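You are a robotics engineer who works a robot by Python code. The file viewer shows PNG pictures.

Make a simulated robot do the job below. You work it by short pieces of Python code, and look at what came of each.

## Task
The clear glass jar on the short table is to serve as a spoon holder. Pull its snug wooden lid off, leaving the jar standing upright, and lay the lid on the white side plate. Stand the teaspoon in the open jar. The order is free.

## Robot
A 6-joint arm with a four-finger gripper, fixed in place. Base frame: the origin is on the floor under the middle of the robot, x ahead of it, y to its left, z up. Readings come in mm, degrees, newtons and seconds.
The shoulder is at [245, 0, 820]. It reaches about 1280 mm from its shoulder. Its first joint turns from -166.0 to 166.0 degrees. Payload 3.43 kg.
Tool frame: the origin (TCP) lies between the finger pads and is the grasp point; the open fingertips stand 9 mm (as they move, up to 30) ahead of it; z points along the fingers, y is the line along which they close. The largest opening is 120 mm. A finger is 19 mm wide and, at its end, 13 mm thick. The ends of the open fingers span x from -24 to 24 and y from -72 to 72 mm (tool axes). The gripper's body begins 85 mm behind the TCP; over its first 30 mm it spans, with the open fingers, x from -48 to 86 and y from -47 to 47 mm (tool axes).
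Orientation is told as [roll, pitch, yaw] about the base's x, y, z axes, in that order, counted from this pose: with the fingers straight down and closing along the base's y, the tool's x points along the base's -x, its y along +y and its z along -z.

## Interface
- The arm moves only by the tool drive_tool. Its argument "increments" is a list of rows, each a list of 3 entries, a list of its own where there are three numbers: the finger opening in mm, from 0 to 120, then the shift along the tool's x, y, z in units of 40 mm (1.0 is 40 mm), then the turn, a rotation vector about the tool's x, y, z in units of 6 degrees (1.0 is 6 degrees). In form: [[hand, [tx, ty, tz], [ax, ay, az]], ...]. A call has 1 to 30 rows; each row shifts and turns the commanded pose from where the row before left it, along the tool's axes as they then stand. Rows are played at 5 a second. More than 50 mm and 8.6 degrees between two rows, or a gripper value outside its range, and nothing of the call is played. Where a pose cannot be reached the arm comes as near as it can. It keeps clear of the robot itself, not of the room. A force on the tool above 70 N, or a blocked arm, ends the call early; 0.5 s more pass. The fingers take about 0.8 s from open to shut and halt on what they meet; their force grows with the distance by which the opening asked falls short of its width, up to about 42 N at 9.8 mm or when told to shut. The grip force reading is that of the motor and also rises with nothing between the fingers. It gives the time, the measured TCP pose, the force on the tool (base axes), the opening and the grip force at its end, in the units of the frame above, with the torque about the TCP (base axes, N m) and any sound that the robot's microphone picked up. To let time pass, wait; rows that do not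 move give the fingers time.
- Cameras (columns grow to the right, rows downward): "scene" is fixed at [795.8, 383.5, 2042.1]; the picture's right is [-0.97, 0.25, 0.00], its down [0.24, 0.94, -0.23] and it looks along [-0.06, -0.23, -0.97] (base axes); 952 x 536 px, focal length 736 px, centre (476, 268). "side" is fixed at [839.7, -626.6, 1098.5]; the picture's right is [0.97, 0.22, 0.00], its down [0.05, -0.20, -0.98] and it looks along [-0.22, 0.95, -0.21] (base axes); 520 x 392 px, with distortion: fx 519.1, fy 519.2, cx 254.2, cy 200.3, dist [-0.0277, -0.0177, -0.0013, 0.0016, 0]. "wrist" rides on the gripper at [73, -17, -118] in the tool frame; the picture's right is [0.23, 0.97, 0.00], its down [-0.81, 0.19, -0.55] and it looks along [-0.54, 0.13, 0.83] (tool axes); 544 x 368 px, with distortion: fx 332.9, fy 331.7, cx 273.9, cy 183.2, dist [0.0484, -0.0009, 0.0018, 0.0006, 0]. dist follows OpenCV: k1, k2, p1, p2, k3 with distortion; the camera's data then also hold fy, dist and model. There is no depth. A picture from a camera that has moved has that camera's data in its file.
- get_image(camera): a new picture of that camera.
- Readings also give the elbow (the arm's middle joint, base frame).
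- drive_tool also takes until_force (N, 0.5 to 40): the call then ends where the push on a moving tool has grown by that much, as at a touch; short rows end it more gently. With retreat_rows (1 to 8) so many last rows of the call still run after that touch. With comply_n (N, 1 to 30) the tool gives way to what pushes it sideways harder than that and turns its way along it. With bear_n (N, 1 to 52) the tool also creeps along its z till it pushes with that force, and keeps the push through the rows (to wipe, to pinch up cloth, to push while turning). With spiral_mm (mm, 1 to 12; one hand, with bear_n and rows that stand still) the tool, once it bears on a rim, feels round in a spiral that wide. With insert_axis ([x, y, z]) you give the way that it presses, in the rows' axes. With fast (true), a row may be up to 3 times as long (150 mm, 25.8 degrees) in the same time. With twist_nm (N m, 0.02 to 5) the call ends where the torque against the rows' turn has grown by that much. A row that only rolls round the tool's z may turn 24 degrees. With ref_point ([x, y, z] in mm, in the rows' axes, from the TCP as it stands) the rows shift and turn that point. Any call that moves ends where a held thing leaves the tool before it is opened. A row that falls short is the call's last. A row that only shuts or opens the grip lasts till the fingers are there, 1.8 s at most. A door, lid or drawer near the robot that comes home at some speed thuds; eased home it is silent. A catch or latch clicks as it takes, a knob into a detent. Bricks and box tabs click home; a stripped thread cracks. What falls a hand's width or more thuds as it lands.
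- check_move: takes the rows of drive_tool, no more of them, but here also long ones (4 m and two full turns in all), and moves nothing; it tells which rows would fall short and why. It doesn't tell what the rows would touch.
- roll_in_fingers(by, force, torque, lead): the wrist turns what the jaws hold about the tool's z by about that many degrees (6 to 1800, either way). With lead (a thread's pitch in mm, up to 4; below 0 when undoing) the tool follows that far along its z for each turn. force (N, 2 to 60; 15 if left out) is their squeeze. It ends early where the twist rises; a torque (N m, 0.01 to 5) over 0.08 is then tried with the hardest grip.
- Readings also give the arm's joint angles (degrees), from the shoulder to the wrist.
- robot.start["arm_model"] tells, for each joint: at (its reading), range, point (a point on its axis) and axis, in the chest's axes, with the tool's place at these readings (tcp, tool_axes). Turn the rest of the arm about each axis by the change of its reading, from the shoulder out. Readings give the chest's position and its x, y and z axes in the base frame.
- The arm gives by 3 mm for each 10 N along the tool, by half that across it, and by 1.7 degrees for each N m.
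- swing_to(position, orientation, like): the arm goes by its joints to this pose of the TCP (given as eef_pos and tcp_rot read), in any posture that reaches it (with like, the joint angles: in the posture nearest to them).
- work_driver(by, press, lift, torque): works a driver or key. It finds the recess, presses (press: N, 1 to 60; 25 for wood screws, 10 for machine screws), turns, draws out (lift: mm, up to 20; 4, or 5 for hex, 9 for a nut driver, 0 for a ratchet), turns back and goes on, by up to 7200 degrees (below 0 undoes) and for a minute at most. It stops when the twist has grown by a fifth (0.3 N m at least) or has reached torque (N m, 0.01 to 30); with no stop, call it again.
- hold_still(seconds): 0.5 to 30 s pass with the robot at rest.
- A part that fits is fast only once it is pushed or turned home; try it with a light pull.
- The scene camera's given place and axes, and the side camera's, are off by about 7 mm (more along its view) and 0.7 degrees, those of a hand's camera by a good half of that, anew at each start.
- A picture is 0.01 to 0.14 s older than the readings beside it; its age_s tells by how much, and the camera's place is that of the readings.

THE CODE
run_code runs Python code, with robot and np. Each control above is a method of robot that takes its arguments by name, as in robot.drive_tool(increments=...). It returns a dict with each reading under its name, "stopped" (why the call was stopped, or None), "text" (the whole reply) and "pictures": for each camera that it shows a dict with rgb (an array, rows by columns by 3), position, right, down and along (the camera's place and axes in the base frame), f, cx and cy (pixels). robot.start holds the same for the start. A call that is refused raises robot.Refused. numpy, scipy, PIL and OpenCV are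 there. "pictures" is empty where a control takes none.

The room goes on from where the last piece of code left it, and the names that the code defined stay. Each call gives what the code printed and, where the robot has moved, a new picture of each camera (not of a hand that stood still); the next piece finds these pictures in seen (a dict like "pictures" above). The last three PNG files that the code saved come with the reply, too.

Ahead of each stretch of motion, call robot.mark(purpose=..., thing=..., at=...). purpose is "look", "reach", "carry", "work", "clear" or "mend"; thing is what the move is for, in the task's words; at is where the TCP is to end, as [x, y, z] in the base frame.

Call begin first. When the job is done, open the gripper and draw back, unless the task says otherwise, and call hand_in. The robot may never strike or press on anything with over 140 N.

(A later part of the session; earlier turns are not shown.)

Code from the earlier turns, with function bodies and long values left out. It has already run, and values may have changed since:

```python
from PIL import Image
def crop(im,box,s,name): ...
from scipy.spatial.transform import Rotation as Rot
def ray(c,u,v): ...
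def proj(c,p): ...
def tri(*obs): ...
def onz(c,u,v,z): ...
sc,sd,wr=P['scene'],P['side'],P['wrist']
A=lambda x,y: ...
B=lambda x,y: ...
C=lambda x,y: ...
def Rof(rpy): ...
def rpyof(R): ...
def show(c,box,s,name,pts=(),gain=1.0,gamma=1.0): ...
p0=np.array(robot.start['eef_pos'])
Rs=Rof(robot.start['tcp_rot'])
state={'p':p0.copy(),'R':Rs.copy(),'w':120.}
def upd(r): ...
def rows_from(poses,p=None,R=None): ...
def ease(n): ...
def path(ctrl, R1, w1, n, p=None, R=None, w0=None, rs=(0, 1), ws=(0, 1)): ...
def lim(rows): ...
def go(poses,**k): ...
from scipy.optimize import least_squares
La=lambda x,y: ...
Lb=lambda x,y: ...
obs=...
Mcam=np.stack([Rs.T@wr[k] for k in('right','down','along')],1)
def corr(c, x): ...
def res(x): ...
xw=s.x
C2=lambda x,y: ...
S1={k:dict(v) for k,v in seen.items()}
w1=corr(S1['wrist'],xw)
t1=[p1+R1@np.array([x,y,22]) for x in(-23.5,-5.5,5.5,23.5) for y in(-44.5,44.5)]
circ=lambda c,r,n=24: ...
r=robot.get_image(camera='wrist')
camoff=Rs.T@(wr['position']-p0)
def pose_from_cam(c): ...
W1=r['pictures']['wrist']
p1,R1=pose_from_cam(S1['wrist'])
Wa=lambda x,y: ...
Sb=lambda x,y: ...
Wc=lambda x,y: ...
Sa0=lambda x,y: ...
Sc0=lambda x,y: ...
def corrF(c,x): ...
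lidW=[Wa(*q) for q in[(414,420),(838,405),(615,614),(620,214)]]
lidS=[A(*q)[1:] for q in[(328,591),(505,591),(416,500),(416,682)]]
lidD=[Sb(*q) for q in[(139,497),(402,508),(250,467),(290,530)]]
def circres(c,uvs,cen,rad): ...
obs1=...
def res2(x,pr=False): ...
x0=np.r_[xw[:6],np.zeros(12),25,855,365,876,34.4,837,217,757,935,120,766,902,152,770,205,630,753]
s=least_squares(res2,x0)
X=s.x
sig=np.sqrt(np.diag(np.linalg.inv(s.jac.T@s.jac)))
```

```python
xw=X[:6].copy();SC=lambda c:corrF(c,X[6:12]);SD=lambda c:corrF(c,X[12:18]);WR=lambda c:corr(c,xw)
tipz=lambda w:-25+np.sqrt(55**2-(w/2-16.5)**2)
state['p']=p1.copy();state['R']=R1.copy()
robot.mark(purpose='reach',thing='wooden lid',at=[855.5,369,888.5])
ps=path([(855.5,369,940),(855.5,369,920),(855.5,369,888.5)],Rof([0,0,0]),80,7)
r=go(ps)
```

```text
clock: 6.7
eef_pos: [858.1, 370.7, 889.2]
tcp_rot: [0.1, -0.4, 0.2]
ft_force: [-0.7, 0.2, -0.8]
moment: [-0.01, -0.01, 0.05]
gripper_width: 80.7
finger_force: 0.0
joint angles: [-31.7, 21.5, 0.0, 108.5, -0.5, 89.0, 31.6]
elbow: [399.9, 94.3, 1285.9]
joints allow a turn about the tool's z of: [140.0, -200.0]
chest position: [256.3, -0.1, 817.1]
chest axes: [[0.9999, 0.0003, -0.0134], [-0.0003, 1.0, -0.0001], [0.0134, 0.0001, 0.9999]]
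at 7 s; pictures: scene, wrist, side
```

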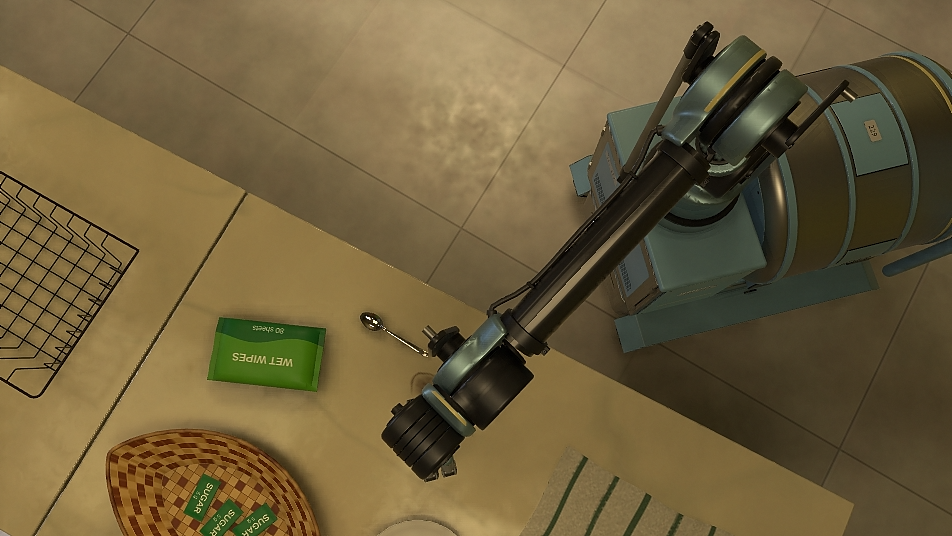

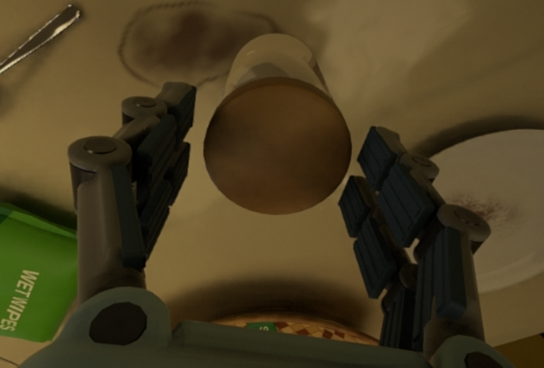

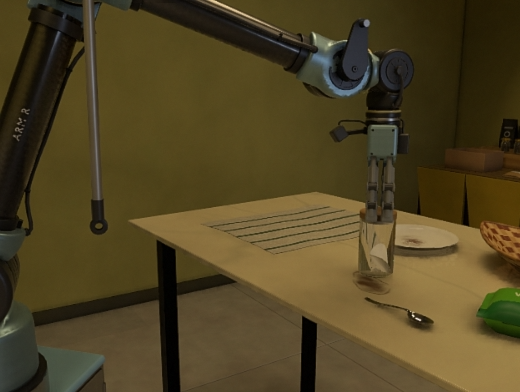

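```python
S2={k:dict(v) for k,v in seen.items()}
p2,R2=pose_from_cam(S2['wrist']);print(p2,rpyof(R2))
w=state['last']['gripper_width']
t2=[p2+R2@np.array([x,y,tipz(w)]) for x in(-23.5,-5.5,5.5,23.5) for y in(-w/2,w/2)]
show(WR(S2['wrist']),(140,60,440,300),4,'a.png',t2+circ(X[19:22],34.25),2,.7)
show(SD(S2['side']),(340,170,420,300),7,'b.png',[],1.5,.7)
```

```text
[856.24597232 369.14354782 890.13078109] [ 0.17710726 -0.18383462  0.24202893]
at 7 s; pictures: a.png, b.png
```

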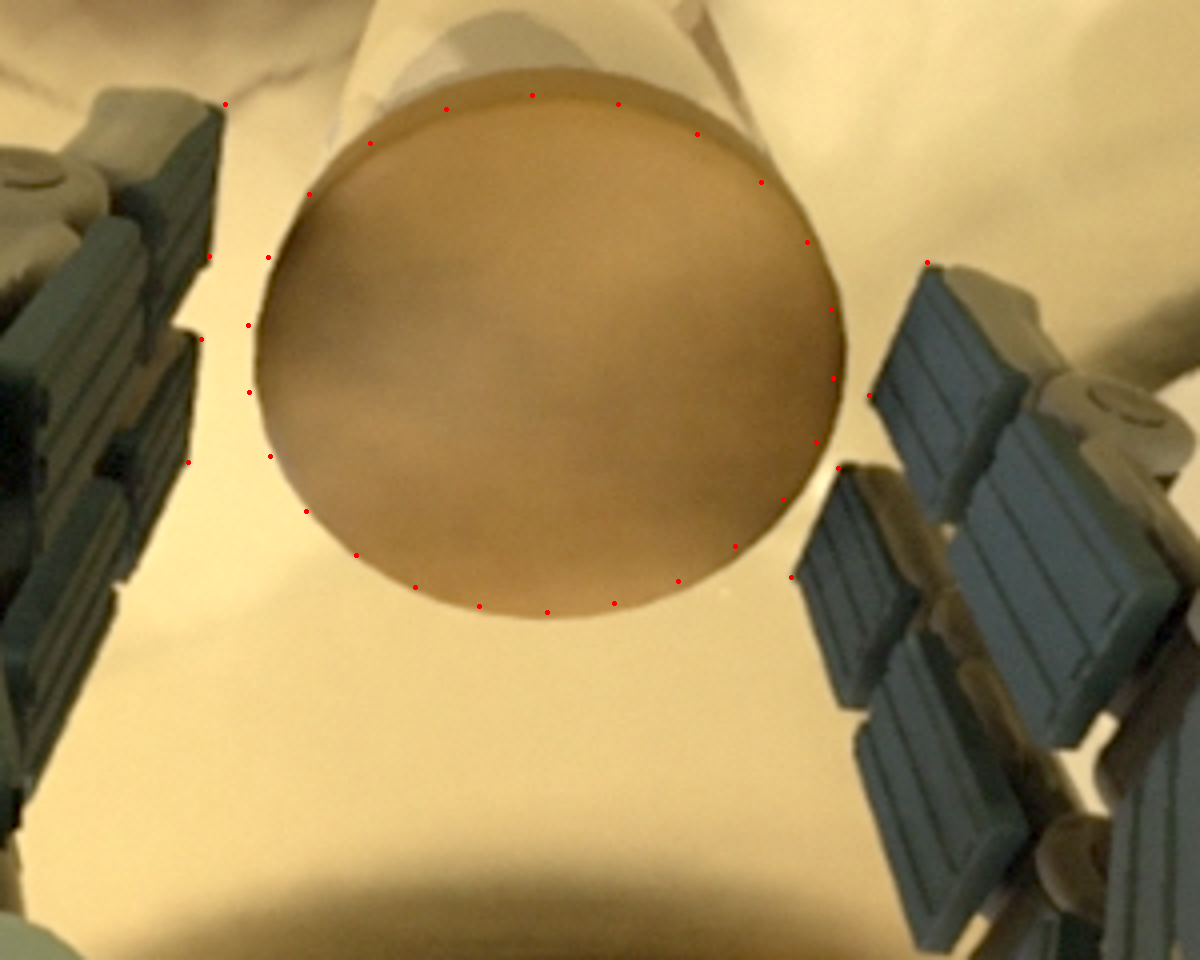

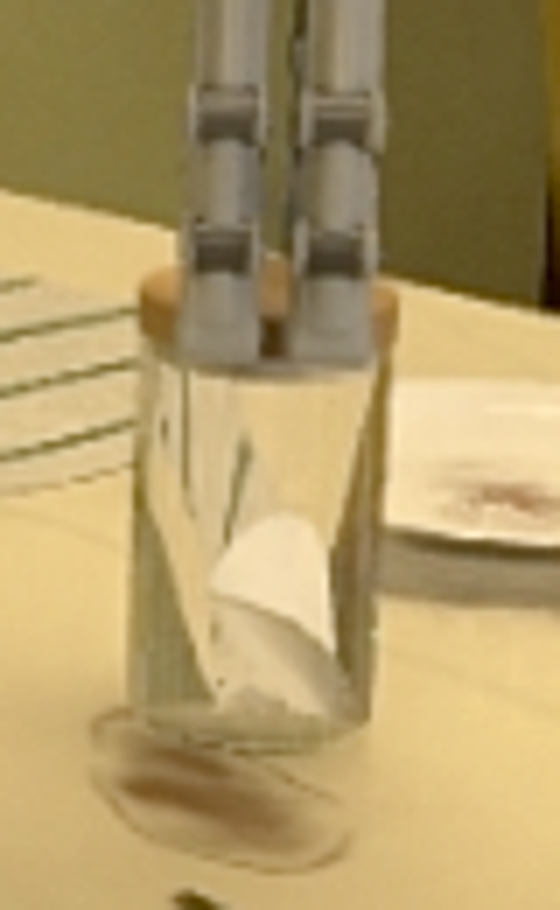

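```python
r=robot.hold_still(seconds=1.0);print(r['ft_force'],r['moment'],r['eef_pos']);F0=np.array(r['ft_force']);M0=np.array(r['moment'])
robot.mark(purpose='reach',thing='wooden lid',at=[856,370.3,888.6])
Z=[0,0,0]
r=upd(robot.drive_tool(increments=[[75,[0,1.2/40,1.3/40],Z],[69,Z,Z],[62,Z,Z],[62,Z,Z],[62,Z,Z],[62,Z,Z]]));state['w']=62;print(r['text'])
r=robot.hold_still(seconds=0.6);print(r['ft_force'],r['moment'],r['eef_pos'],r['gripper_width'],r['finger_force'])
```

```text
[-0.8, 0.5, -1.0] [0.01, 0.0, -0.01] [858.1, 370.6, 889.4]
clock: 9.2
eef_pos: [858.0, 370.2, 888.1]
tcp_rot: [0.1, -0.2, 0.2]
ft_force: [0.3, 1.2, 4.5]
mean force: [0.03, 0.78, 3.11]
moment: [-0.03, 0.01, -0.01]
gripper_width: 69.2
finger_force: 25.7
joint angles: [-31.7, 21.6, 0.0, 108.5, -0.4, 89.0, 31.6]
elbow: [400.7, 96.7, 1281.1]
joints allow a turn about the tool's z of: [140.0, -200.0]
chest position: [256.3, -0.1, 817.2]
chest axes: [[0.9999, 0.0002, -0.0132], [-0.0002, 1.0, 0.0], [0.0132, 0.0, 0.9999]]
[-0.4, 1.2, 4.4] [-0.04, 0.0, -0.04] [858.0, 370.2, 888.1] 69.2 25.8
at 10 s; pictures: scene, wrist, side
```

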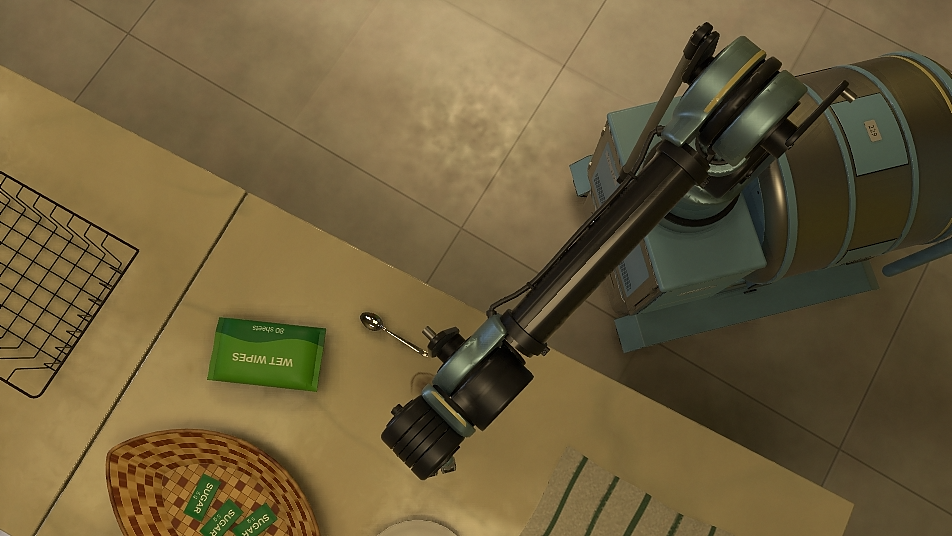

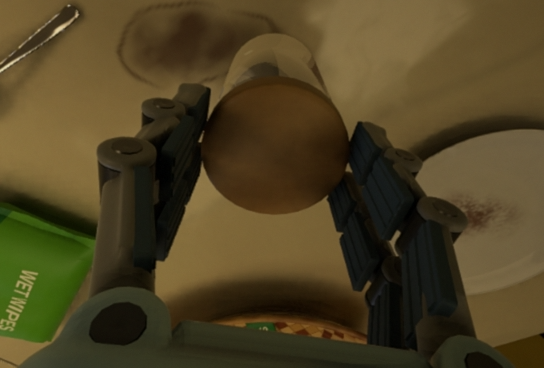

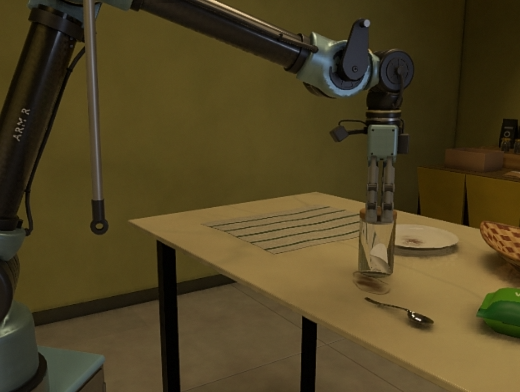

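```python
S3={k:dict(v) for k,v in seen.items()}
robot.mark(purpose='work',thing='wooden lid',at=[856,370,895])
r=upd(robot.drive_tool(increments=[[62,[0,0,-1.2/40],Z]]*6));print(r['text'])
r=robot.hold_still(seconds=0.8);print(np.array(r['ft_force'])-F0,r['moment'],r['eef_pos'],r['gripper_width'],r['finger_force'])
a=robot.get_image(camera='side')['pictures']['side']
show(S3['side'],(340,170,420,300),7,'a.png',[],1.5,.7)
show(a,(340,170,420,300),7,'b.png',[],1.5,.7)
```

```text
clock: 11.6
eef_pos: [858.5, 369.8, 894.3]
tcp_rot: [0.2, -0.2, 0.2]
ft_force: [-0.8, 0.0, -2.7]
moment: [0.02, -0.03, -0.01]
gripper_width: 69.2
finger_force: 25.6
joint angles: [-31.7, 21.3, 0.0, 107.8, -0.4, 89.0, 31.5]
elbow: [398.4, 95.4, 1285.0]
joints allow a turn about the tool's z of: [140.0, -200.0]
chest position: [256.4, -0.1, 817.1]
chest axes: [[0.9999, 0.0002, -0.0135], [-0.0002, 1.0, -0.0001], [0.0135, 0.0001, 0.9999]]
[ 0.8 -1.2 -2.6] [0.02, -0.01, 0.02] [858.4, 369.9, 894.7] 69.2 25.9
at 13 s; pictures: scene, wrist, side, a.png, b.png
```

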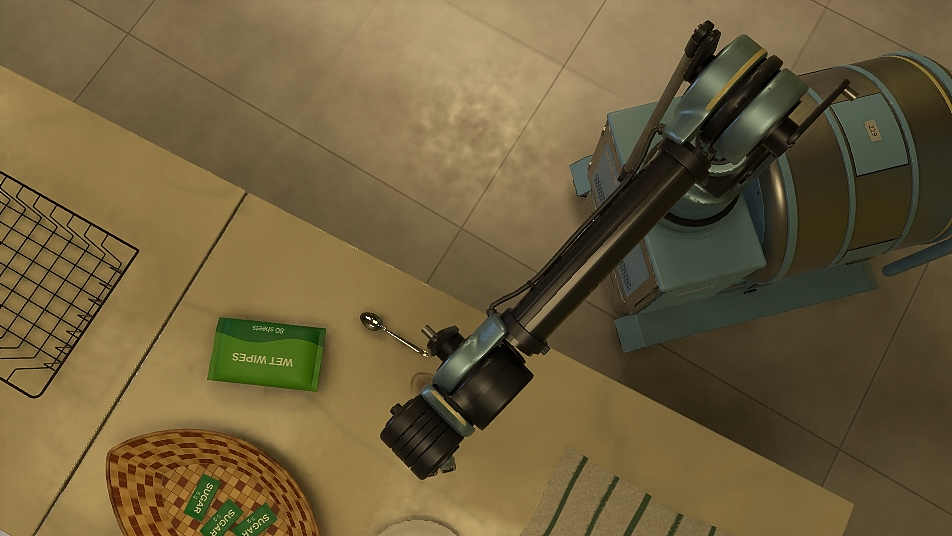

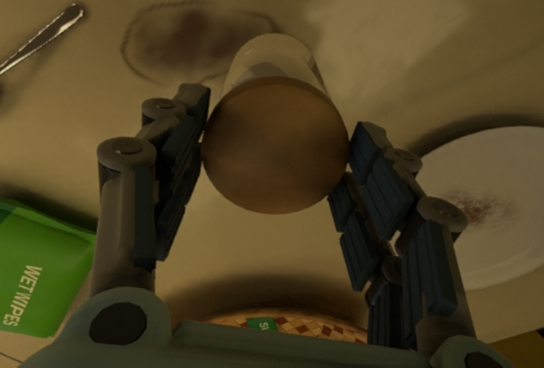

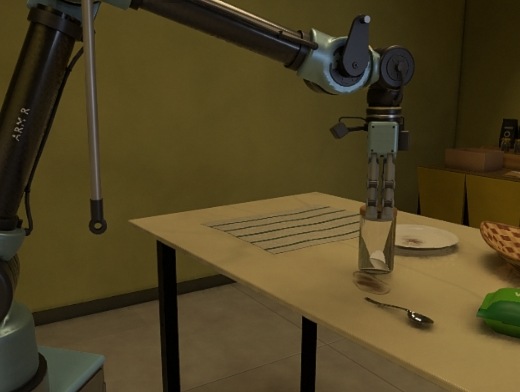

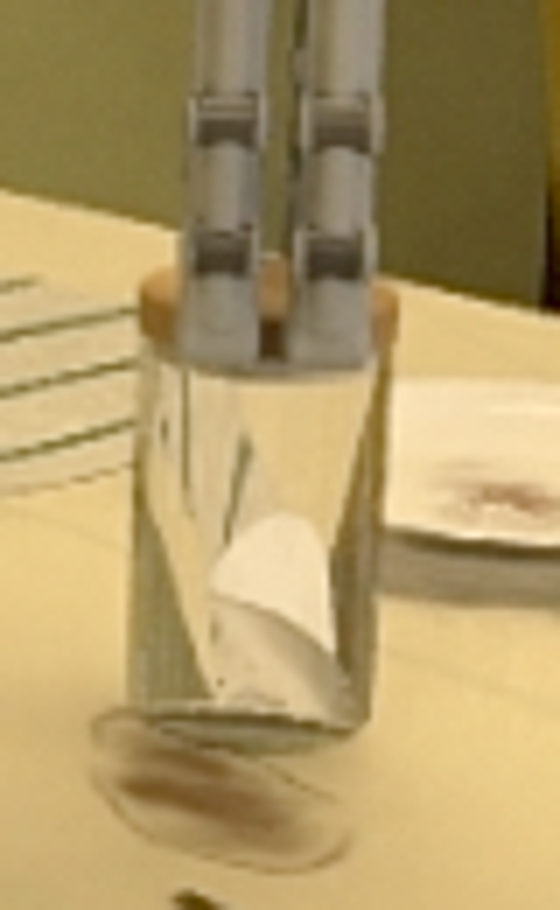

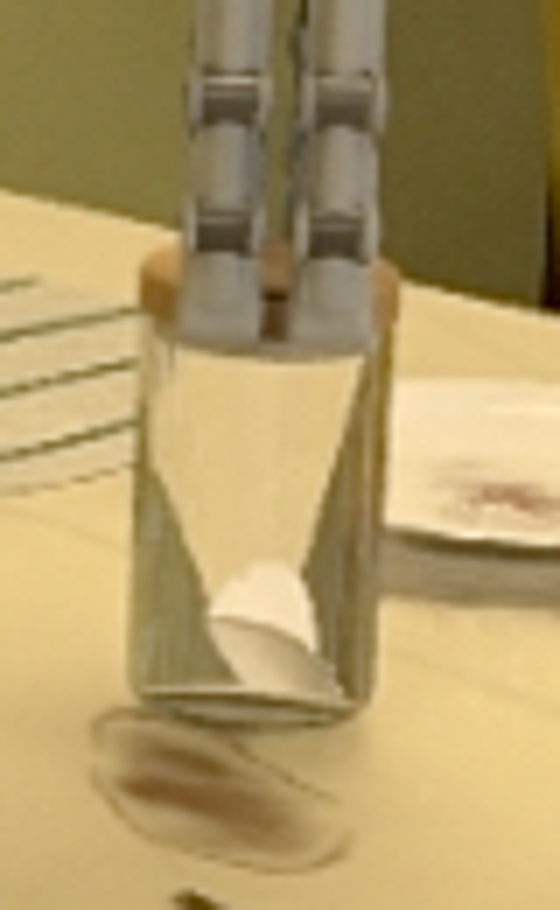

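```python
S4={k:dict(v) for k,v in seen.items()}
robot.mark(purpose='work',thing='wooden lid',at=[856,370,887])
r=upd(robot.drive_tool(increments=[[59,[0,0,2/40],Z]]*3+[[59,Z,Z]]*4,bear_n=12));state['w']=59;print(r['text'])
r=robot.hold_still(seconds=0.6);print(np.array(r['ft_force'])-F0,r['moment'],r['eef_pos'],r['gripper_width'],r['finger_force'])
a=robot.get_image(camera='side')['pictures']['side']
show(a,(340,170,420,300),7,'b.png',[],1.5,.7)
b=robot.get_image(camera='wrist')['pictures']['wrist']
show(b,(160,10,400,230),4,'a.png',[],2,.7)
```

```text
clock: 14.1
eef_pos: [857.5, 370.0, 888.3]
tcp_rot: [0.1, -0.2, 0.2]
ft_force: [0.8, 1.8, 9.2]
mean force: [1.0, 1.56, 10.17]
moment: [-0.11, -0.06, -0.05]
gripper_width: 69.2
finger_force: 40.3
joint angles: [-31.7, 21.6, 0.0, 108.5, -0.5, 89.1, 31.6]
elbow: [401.4, 97.3, 1282.2]
joints allow a turn about the tool's z of: [140.0, -200.0]
chest position: [256.1, -0.2, 817.2]
chest axes: [[0.9999, 0.0001, -0.0131], [-0.0001, 1.0, 0.0], [0.0131, 0.0, 0.9999]]
[1.3 0.2 9.2] [0.0, -0.08, 0.0] [857.5, 369.9, 888.3] 69.2 41.4
at 15 s; pictures: scene, wrist, side, b.png, a.png
```

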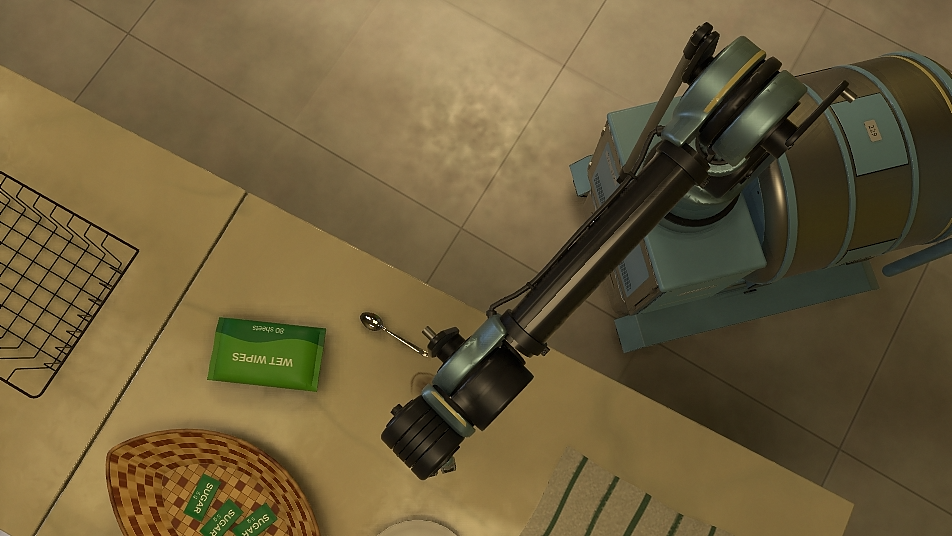

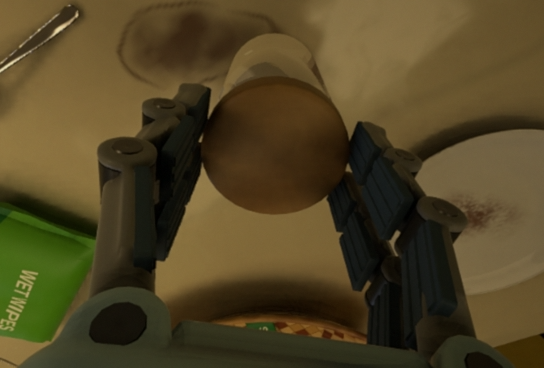

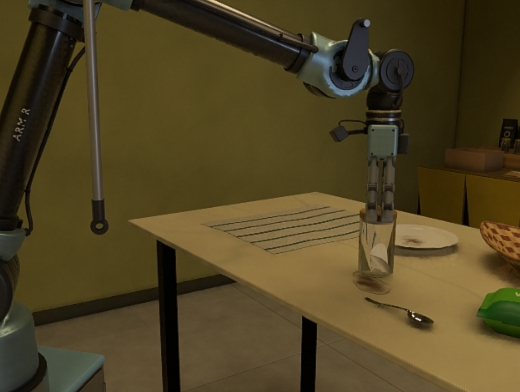

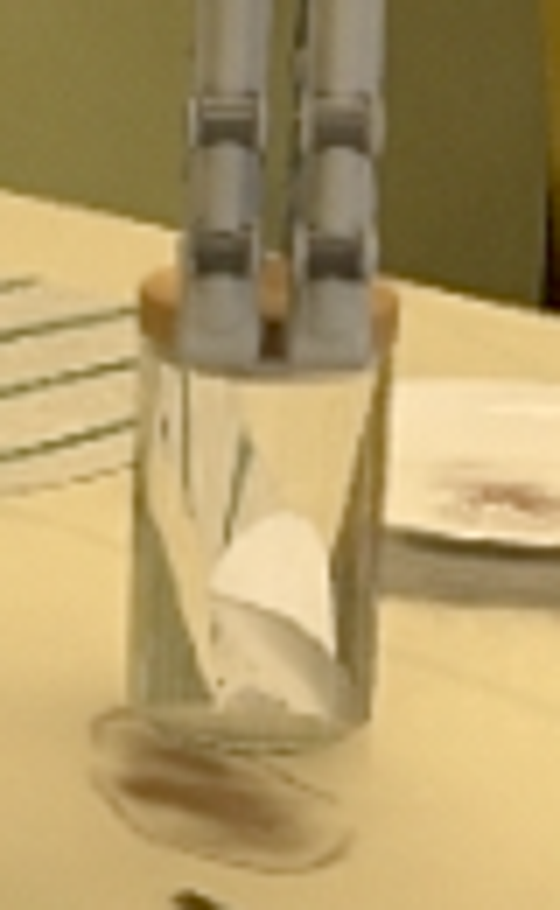

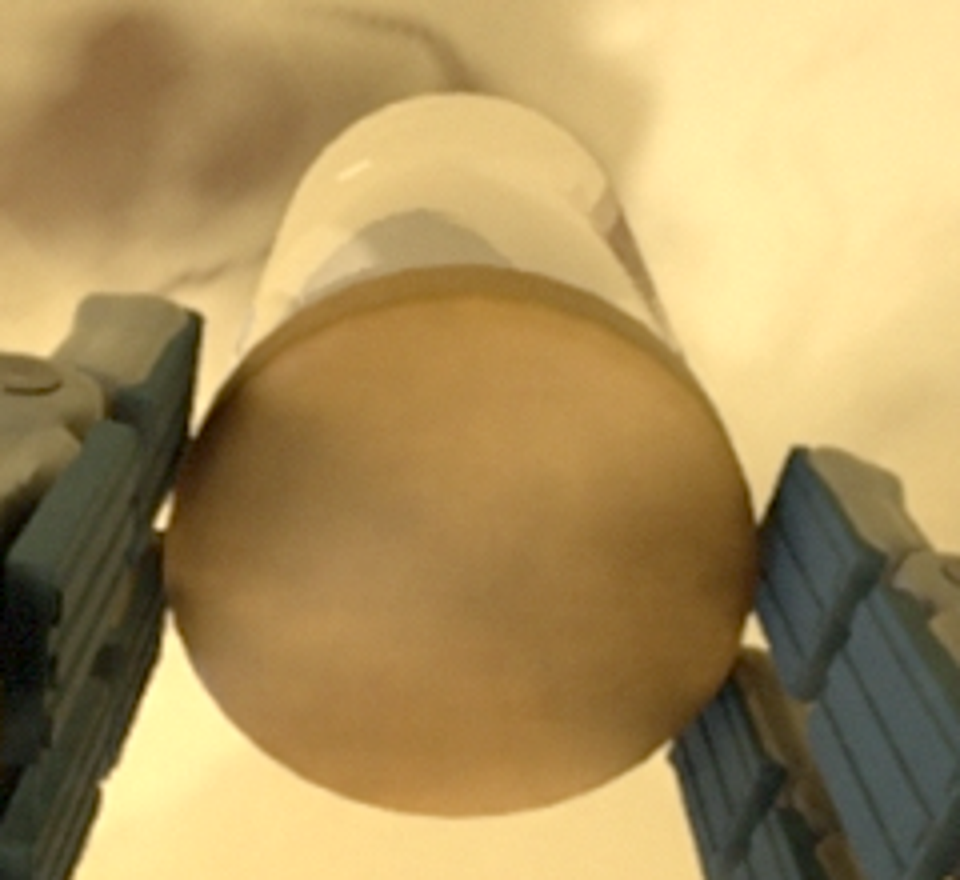

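```python
S5={k:dict(v) for k,v in seen.items()}
def look(tag=''):
    r=robot.hold_still(seconds=0.6);upd(r);print(tag,np.array(r['ft_force'])-F0,r['moment'],r['eef_pos'],r['tcp_rot'],r['gripper_width'],r['finger_force'])
    a=robot.get_image(camera='side')['pictures']['side']
    show(a,(340,170,420,300),7,'b.png',[],1.5,.7)
    b=robot.get_image(camera='wrist')['pictures']['wrist']
    show(b,(160,10,400,230),4,'a.png',[],2,.7)
robot.mark(purpose='work',thing='wooden lid',at=[856,372,890])
r=upd(robot.drive_tool(increments=[[59,Z,[0.7/6,0,0]]]*6,bear_n=14,ref_point=[0,32,27.5]));print(r['text'])
look()
```

```text
clock: 16.2
eef_pos: [858.5, 373.5, 888.9]
tcp_rot: [-2.2, -0.3, 0.0]
ft_force: [-0.3, 4.4, 9.8]
moment: [0.98, -0.04, 0.02]
gripper_width: 69.2
finger_force: 41.4
joint angles: [-32.6, 22.3, 0.0, 108.2, -2.4, 90.3, 32.7]
elbow: [402.8, 100.4, 1283.8]
joints allow a turn about the tool's z of: [140.0, -200.0]
chest position: [256.2, -0.1, 817.2]
chest axes: [[0.9999, 0.0001, -0.0131], [-0.0001, 1.0, -0.0001], [0.0131, 0.0001, 0.9999]]
 [ 1.9  4.  11.7] [0.99, -0.02, -0.03] [858.4, 373.3, 888.9] [-2.2, -0.3, 0.0] 69.2 40.7
at 17 s; pictures: scene, wrist, side, b.png, a.png
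```

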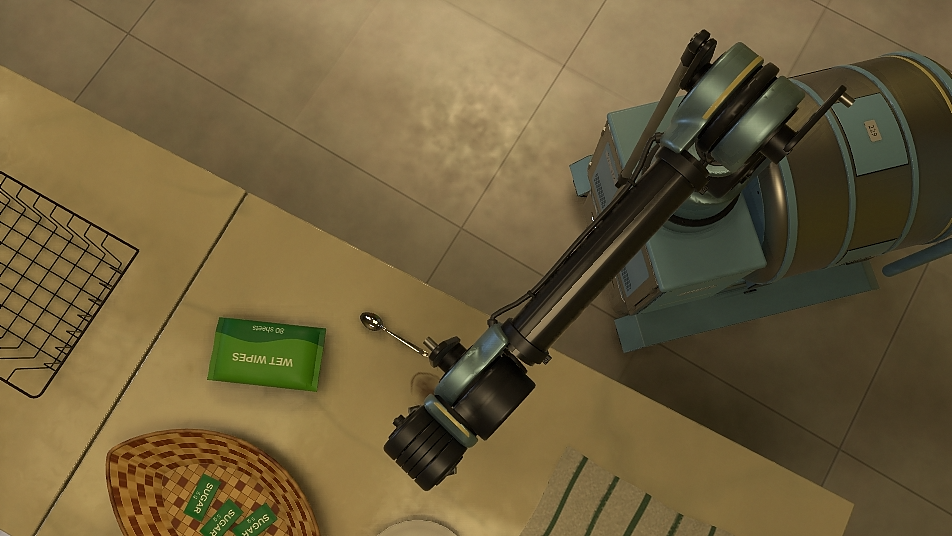

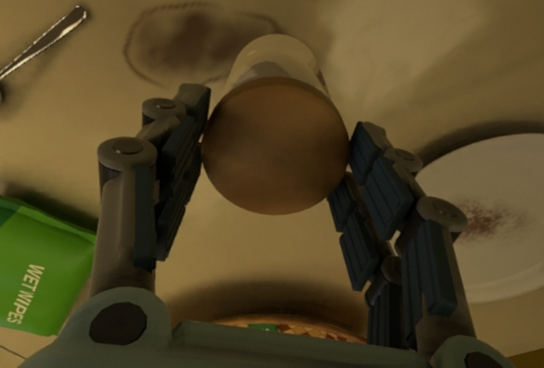

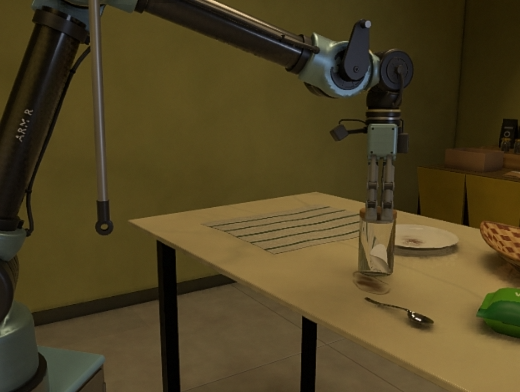

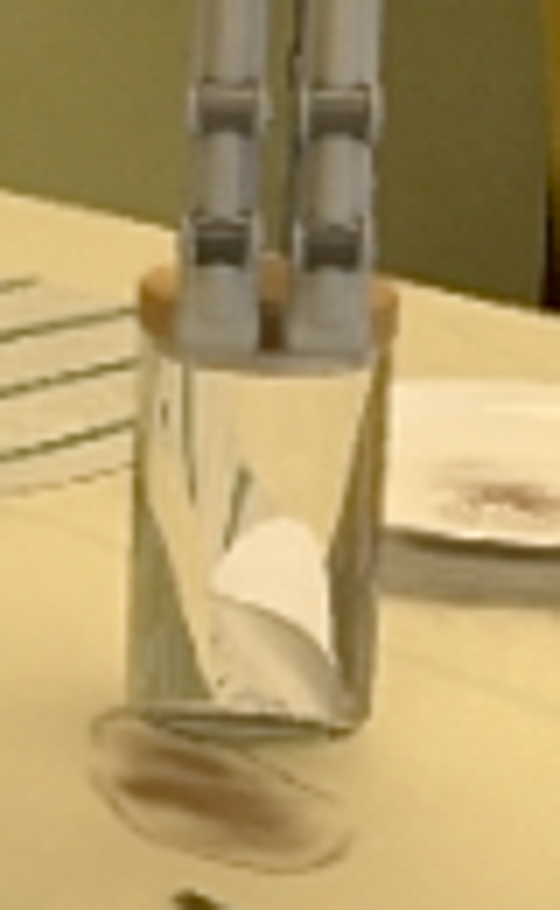

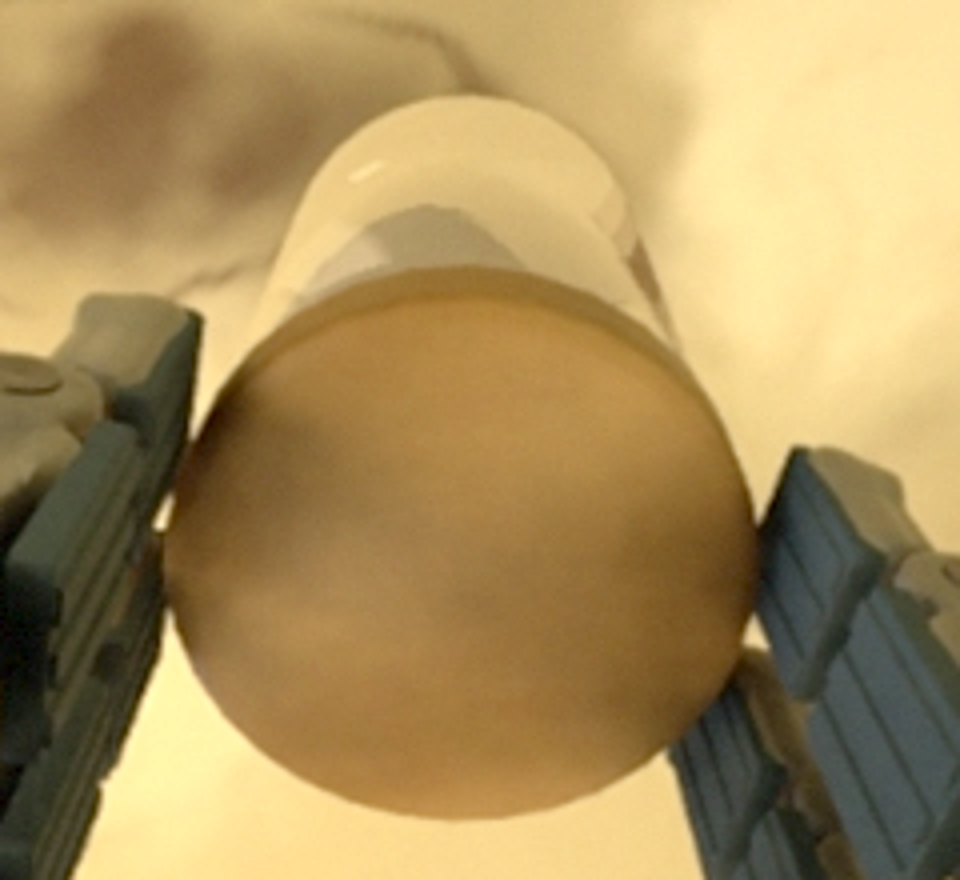

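```python
S6={k:dict(v) for k,v in seen.items()}
robot.mark(purpose='work',thing='wooden lid',at=[856,374,892])
r=upd(robot.drive_tool(increments=[[59,Z,[0.7/6,0,0]]]*6,bear_n=19,ref_point=[0,32,27.5]));print(r['text'])
look()
```

```text
clock: 18.4
eef_pos: [859.2, 376.1, 887.0]
tcp_rot: [-6.5, -0.3, 0.2]
ft_force: [-0.7, 3.4, 10.3]
moment: [0.85, 0.02, 0.06]
gripper_width: 69.3
finger_force: 41.4
joint angles: [-33.9, 23.7, 0.0, 108.0, -5.9, 92.9, 33.6]
elbow: [410.0, 113.4, 1275.7]
joints allow a turn about the tool's z of: [130.0, -200.0]
chest position: [256.1, -0.1, 817.2]
chest axes: [[0.9999, 0.0001, -0.013], [-0.0001, 1.0, 0.0], [0.013, 0.0, 0.9999]]
 [ 0.   2.3 12.1] [0.84, 0.04, 0.01] [859.2, 375.9, 886.9] [-6.5, -0.3, 0.1] 69.3 41.0
at 19 s; pictures: scene, wrist, side, b.png, a.png
```

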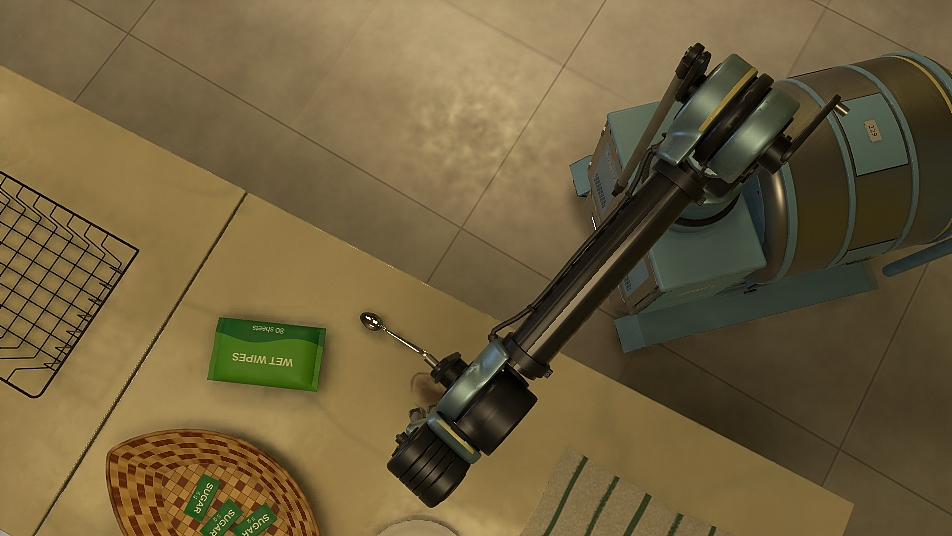

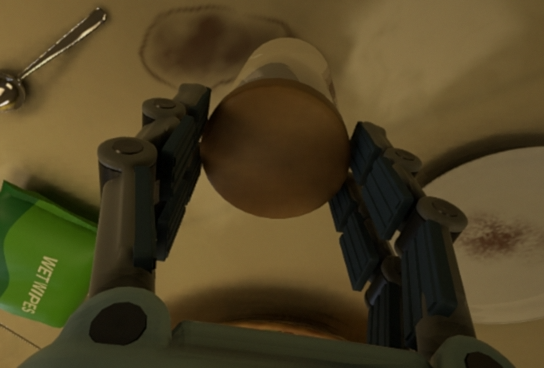

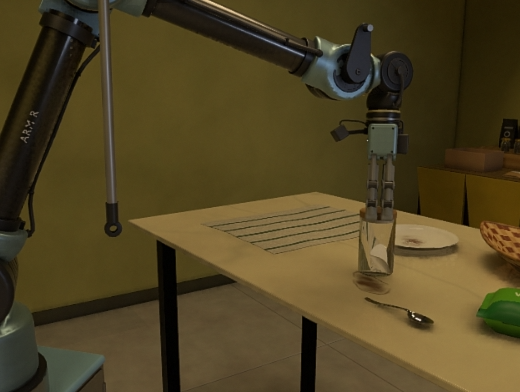

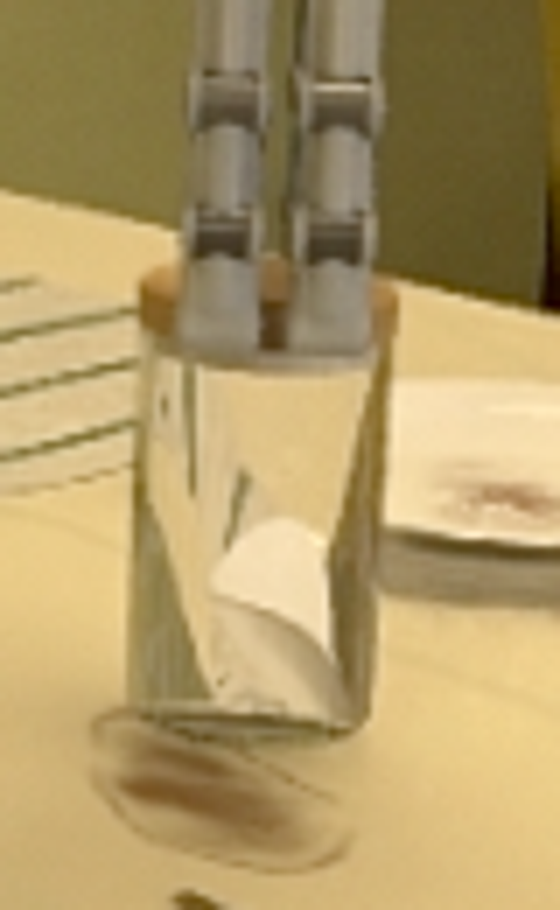

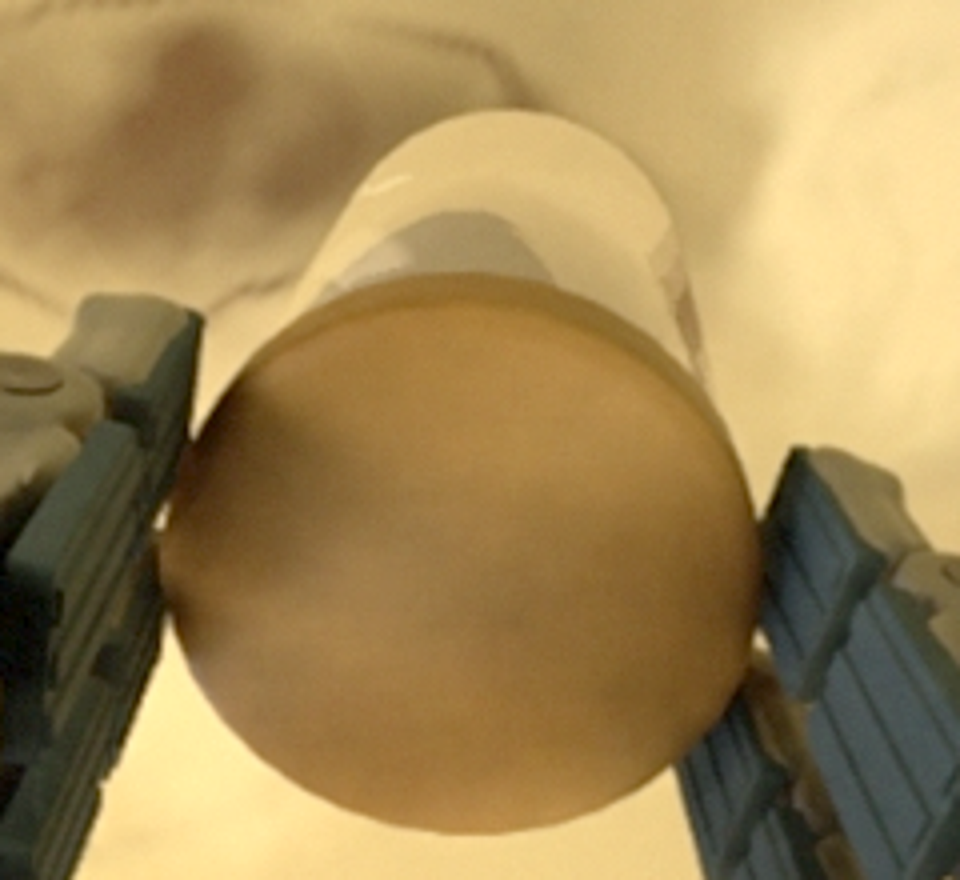

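```python
S7={k:dict(v) for k,v in seen.items()}
def avg(cam,n=8):
    L=[robot.get_image(camera=cam)['pictures'][cam] for i in range(n)]
    c=dict(L[-1]);c['rgb']=np.mean([l['rgb'].astype(float) for l in L],0);return c
from scipy.ndimage import map_coordinates,gaussian_filter
def circ3(c,n,r,angs):
    n=np.array(n,float);n/=np.linalg.norm(n);a=np.cross([0,1,0],n);a/=np.linalg.norm(a);b=np.cross(n,a)
    return np.array(c)+r*(np.outer(np.cos(angs),a)+np.outer(np.sin(angs),b))
def toolcam(c):
    p,R=pose_from_cam(c);d=WR(c);d=dict(d)
    d['position']=R.T@(d['position']-p)
    for k in('right','down','along'):d[k]=R.T@d[k]
    return d,p,R
def edges(img,cen,r0,r1,angs,ch):
    out=[]
    g=gaussian_filter(ch,0.6)
    for a in angs:
        rr=np.arange(r0,r1,.1);u=cen[0]+rr*np.cos(a);v=cen[1]+rr*np.sin(a)
        s=map_coordinates(g,[v,u],order=3);d=np.gradient(s);i=np.argmax(d);out.append((u[i],v[i]))
    return np.array(out)
for nm,S in(('S5',S5),('S6',S6),('S7',S7)):
    im=S['wrist']['rgb'].astype(float)
    ch=(im[...,1]+im[...,2])/(im[...,0]+1)
    angs=np.radians(np.r_[np.arange(45,170,8),np.arange(-150,-20,8)])
    E=edges(im,(276,146),60,80,angs,ch)
    c,p,R=toolcam(S['wrist'])
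    def rr(x):
        n=[x[3],x[4],1];o=[]
        T=np.linspace(0,2*np.pi,720,endpoint=False);nn=np.array(n)/np.linalg.norm(n)
        top=proj(c,circ3(x[:3],n,34.25,T));bot=proj(c,circ3(x[:3]+nn*11,n,34.25,T))
        for a,uv in zip(angs,E):
            Q=top if a>0 else bot
            i=np.argmin(np.linalg.norm(Q-uv,axis=1));t=Q[(i+1)%720]-Q[i-1];t/=np.linalg.norm(t);dd=uv-Q[i];o.append(dd[0]*t[1]-dd[1]*t[0])
        return np.array(o)
    s=least_squares(rr,[0,0,17,0,0],loss='soft_l1',f_scale=.3)
    print(nm,s.x[:3].round(2),np.degrees(s.x[3:]).round(2),np.abs(s.fun).mean().round(2),p.round(1),rpyof(R).round(2))
a=avg('side')
ims=[]
for S in(S5['side'],S6['side'],S7['side'],a):
    ims.append(np.array(Image.fromarray((255*np.clip(S['rgb']/255*1.6,0,1)**.7).astype(np.uint8)).crop((355,200,403,235)).resize((48*11,35*11),Image.BICUBIC)))
Image.fromarray(np.vstack([np.hstack(ims[:2]),np.hstack(ims[2:])])).save('a.png')
```

```text
S5 [ 0.97  0.08 17.92] [-0.95 -0.39] 0.14 [858.3 369.3 890.1] [ 0.01 -0.07  0.07]
S6 [ 0.98  0.04 17.46] [-0.88  0.3 ] 0.13 [856.2 371.5 889.5] [-2.21 -0.16  0.1 ]
S7 [ 0.95 -0.51 15.09] [-0.84  5.06] 0.2 [857.2 374.1 885.6] [-6.56  0.05  0.14]
at 19 s; pictures: a.png
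```

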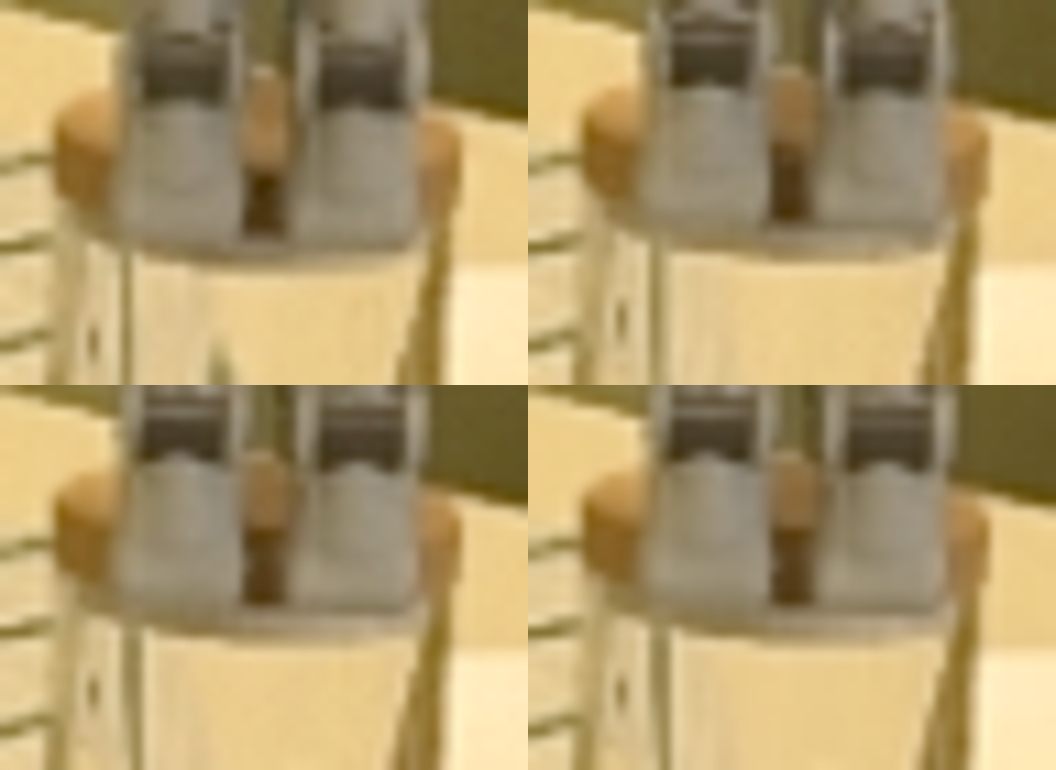

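```python
def lidfit(S):
    im=S['rgb'].astype(float)
    ch=(im[...,1]+im[...,2])/(im[...,0]+1)
    angs=np.radians(np.r_[np.arange(45,170,8),np.arange(-150,-20,8)])
    E=edges(im,(276,146),60,82,angs,ch)
    c,p,R=toolcam(S)
    def rr(x):
        n=[x[3],x[4],1];o=[]
        T=np.linspace(0,2*np.pi,720,endpoint=False);nn=np.array(n)/np.linalg.norm(n)
        top=proj(c,circ3(x[:3],n,34.25,T));bot=proj(c,circ3(x[:3]+nn*11,n,34.25,T))
        for a,uv in zip(angs,E):
            Q=top if a>0 else bot
            i=np.argmin(np.linalg.norm(Q-uv,axis=1));t=Q[(i+1)%720]-Q[i-1];t/=np.linalg.norm(t);dd=uv-Q[i];o.append(dd[0]*t[1]-dd[1]*t[0])
        return np.array(o)
    s=least_squares(rr,[0,0,17,0,0],loss='soft_l1',f_scale=.3)
    print('lid in tool',s.x[:3].round(2),np.degrees(s.x[3:]).round(2),np.abs(s.fun).mean().round(2),'tcp',p.round(1),rpyof(R).round(2),'lid',(p+R@s.x[:3]).round(1))
    return s.x
robot.mark(purpose='work',thing='wooden lid',at=[857,372,887])
r=upd(robot.drive_tool(increments=[[50,[0,-0.6/40,0],[0.2/6,0,0]]]*5+[[50,Z,Z]]*3,bear_n=6,ref_point=[0,32,22]));print(r['text']);state['w']=50
look();lidfit(avg('wrist',4))
```

```text
clock: 20.9
eef_pos: [856.9, 371.2, 887.7]
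tcp_rot: [-8.7, -0.3, 0.1]
ft_force: [-0.2, 0.9, 4.1]
mean force: [0.1, 0.91, 3.75]
moment: [0.37, 0.05, 0.0]
gripper_width: 69.3
finger_force: 41.0
joint angles: [-34.4, 24.0, 0.0, 108.0, -7.8, 93.9, 34.1]
elbow: [412.6, 116.2, 1274.2]
joints allow a turn about the tool's z of: [130.0, -200.0]
chest position: [256.3, -0.1, 817.2]
chest axes: [[0.9999, 0.0001, -0.0132], [-0.0001, 1.0, 0.0], [0.0132, 0.0, 0.9999]]
 [0.1 0.6 5.3] [0.36, 0.01, 0.01] [856.9, 371.2, 887.7] [-8.7, -0.3, 0.1] 69.3 40.9
lid in tool [ 0.97 -0.47 15.02] [-0.89  5.01] 0.14 tcp [855.4 370.1 887.1] [-8.65 -0.12  0.1 ] lid [854.5 367.4 872.3]
at 21 s; pictures: scene, wrist, side, b.png, a.png
```

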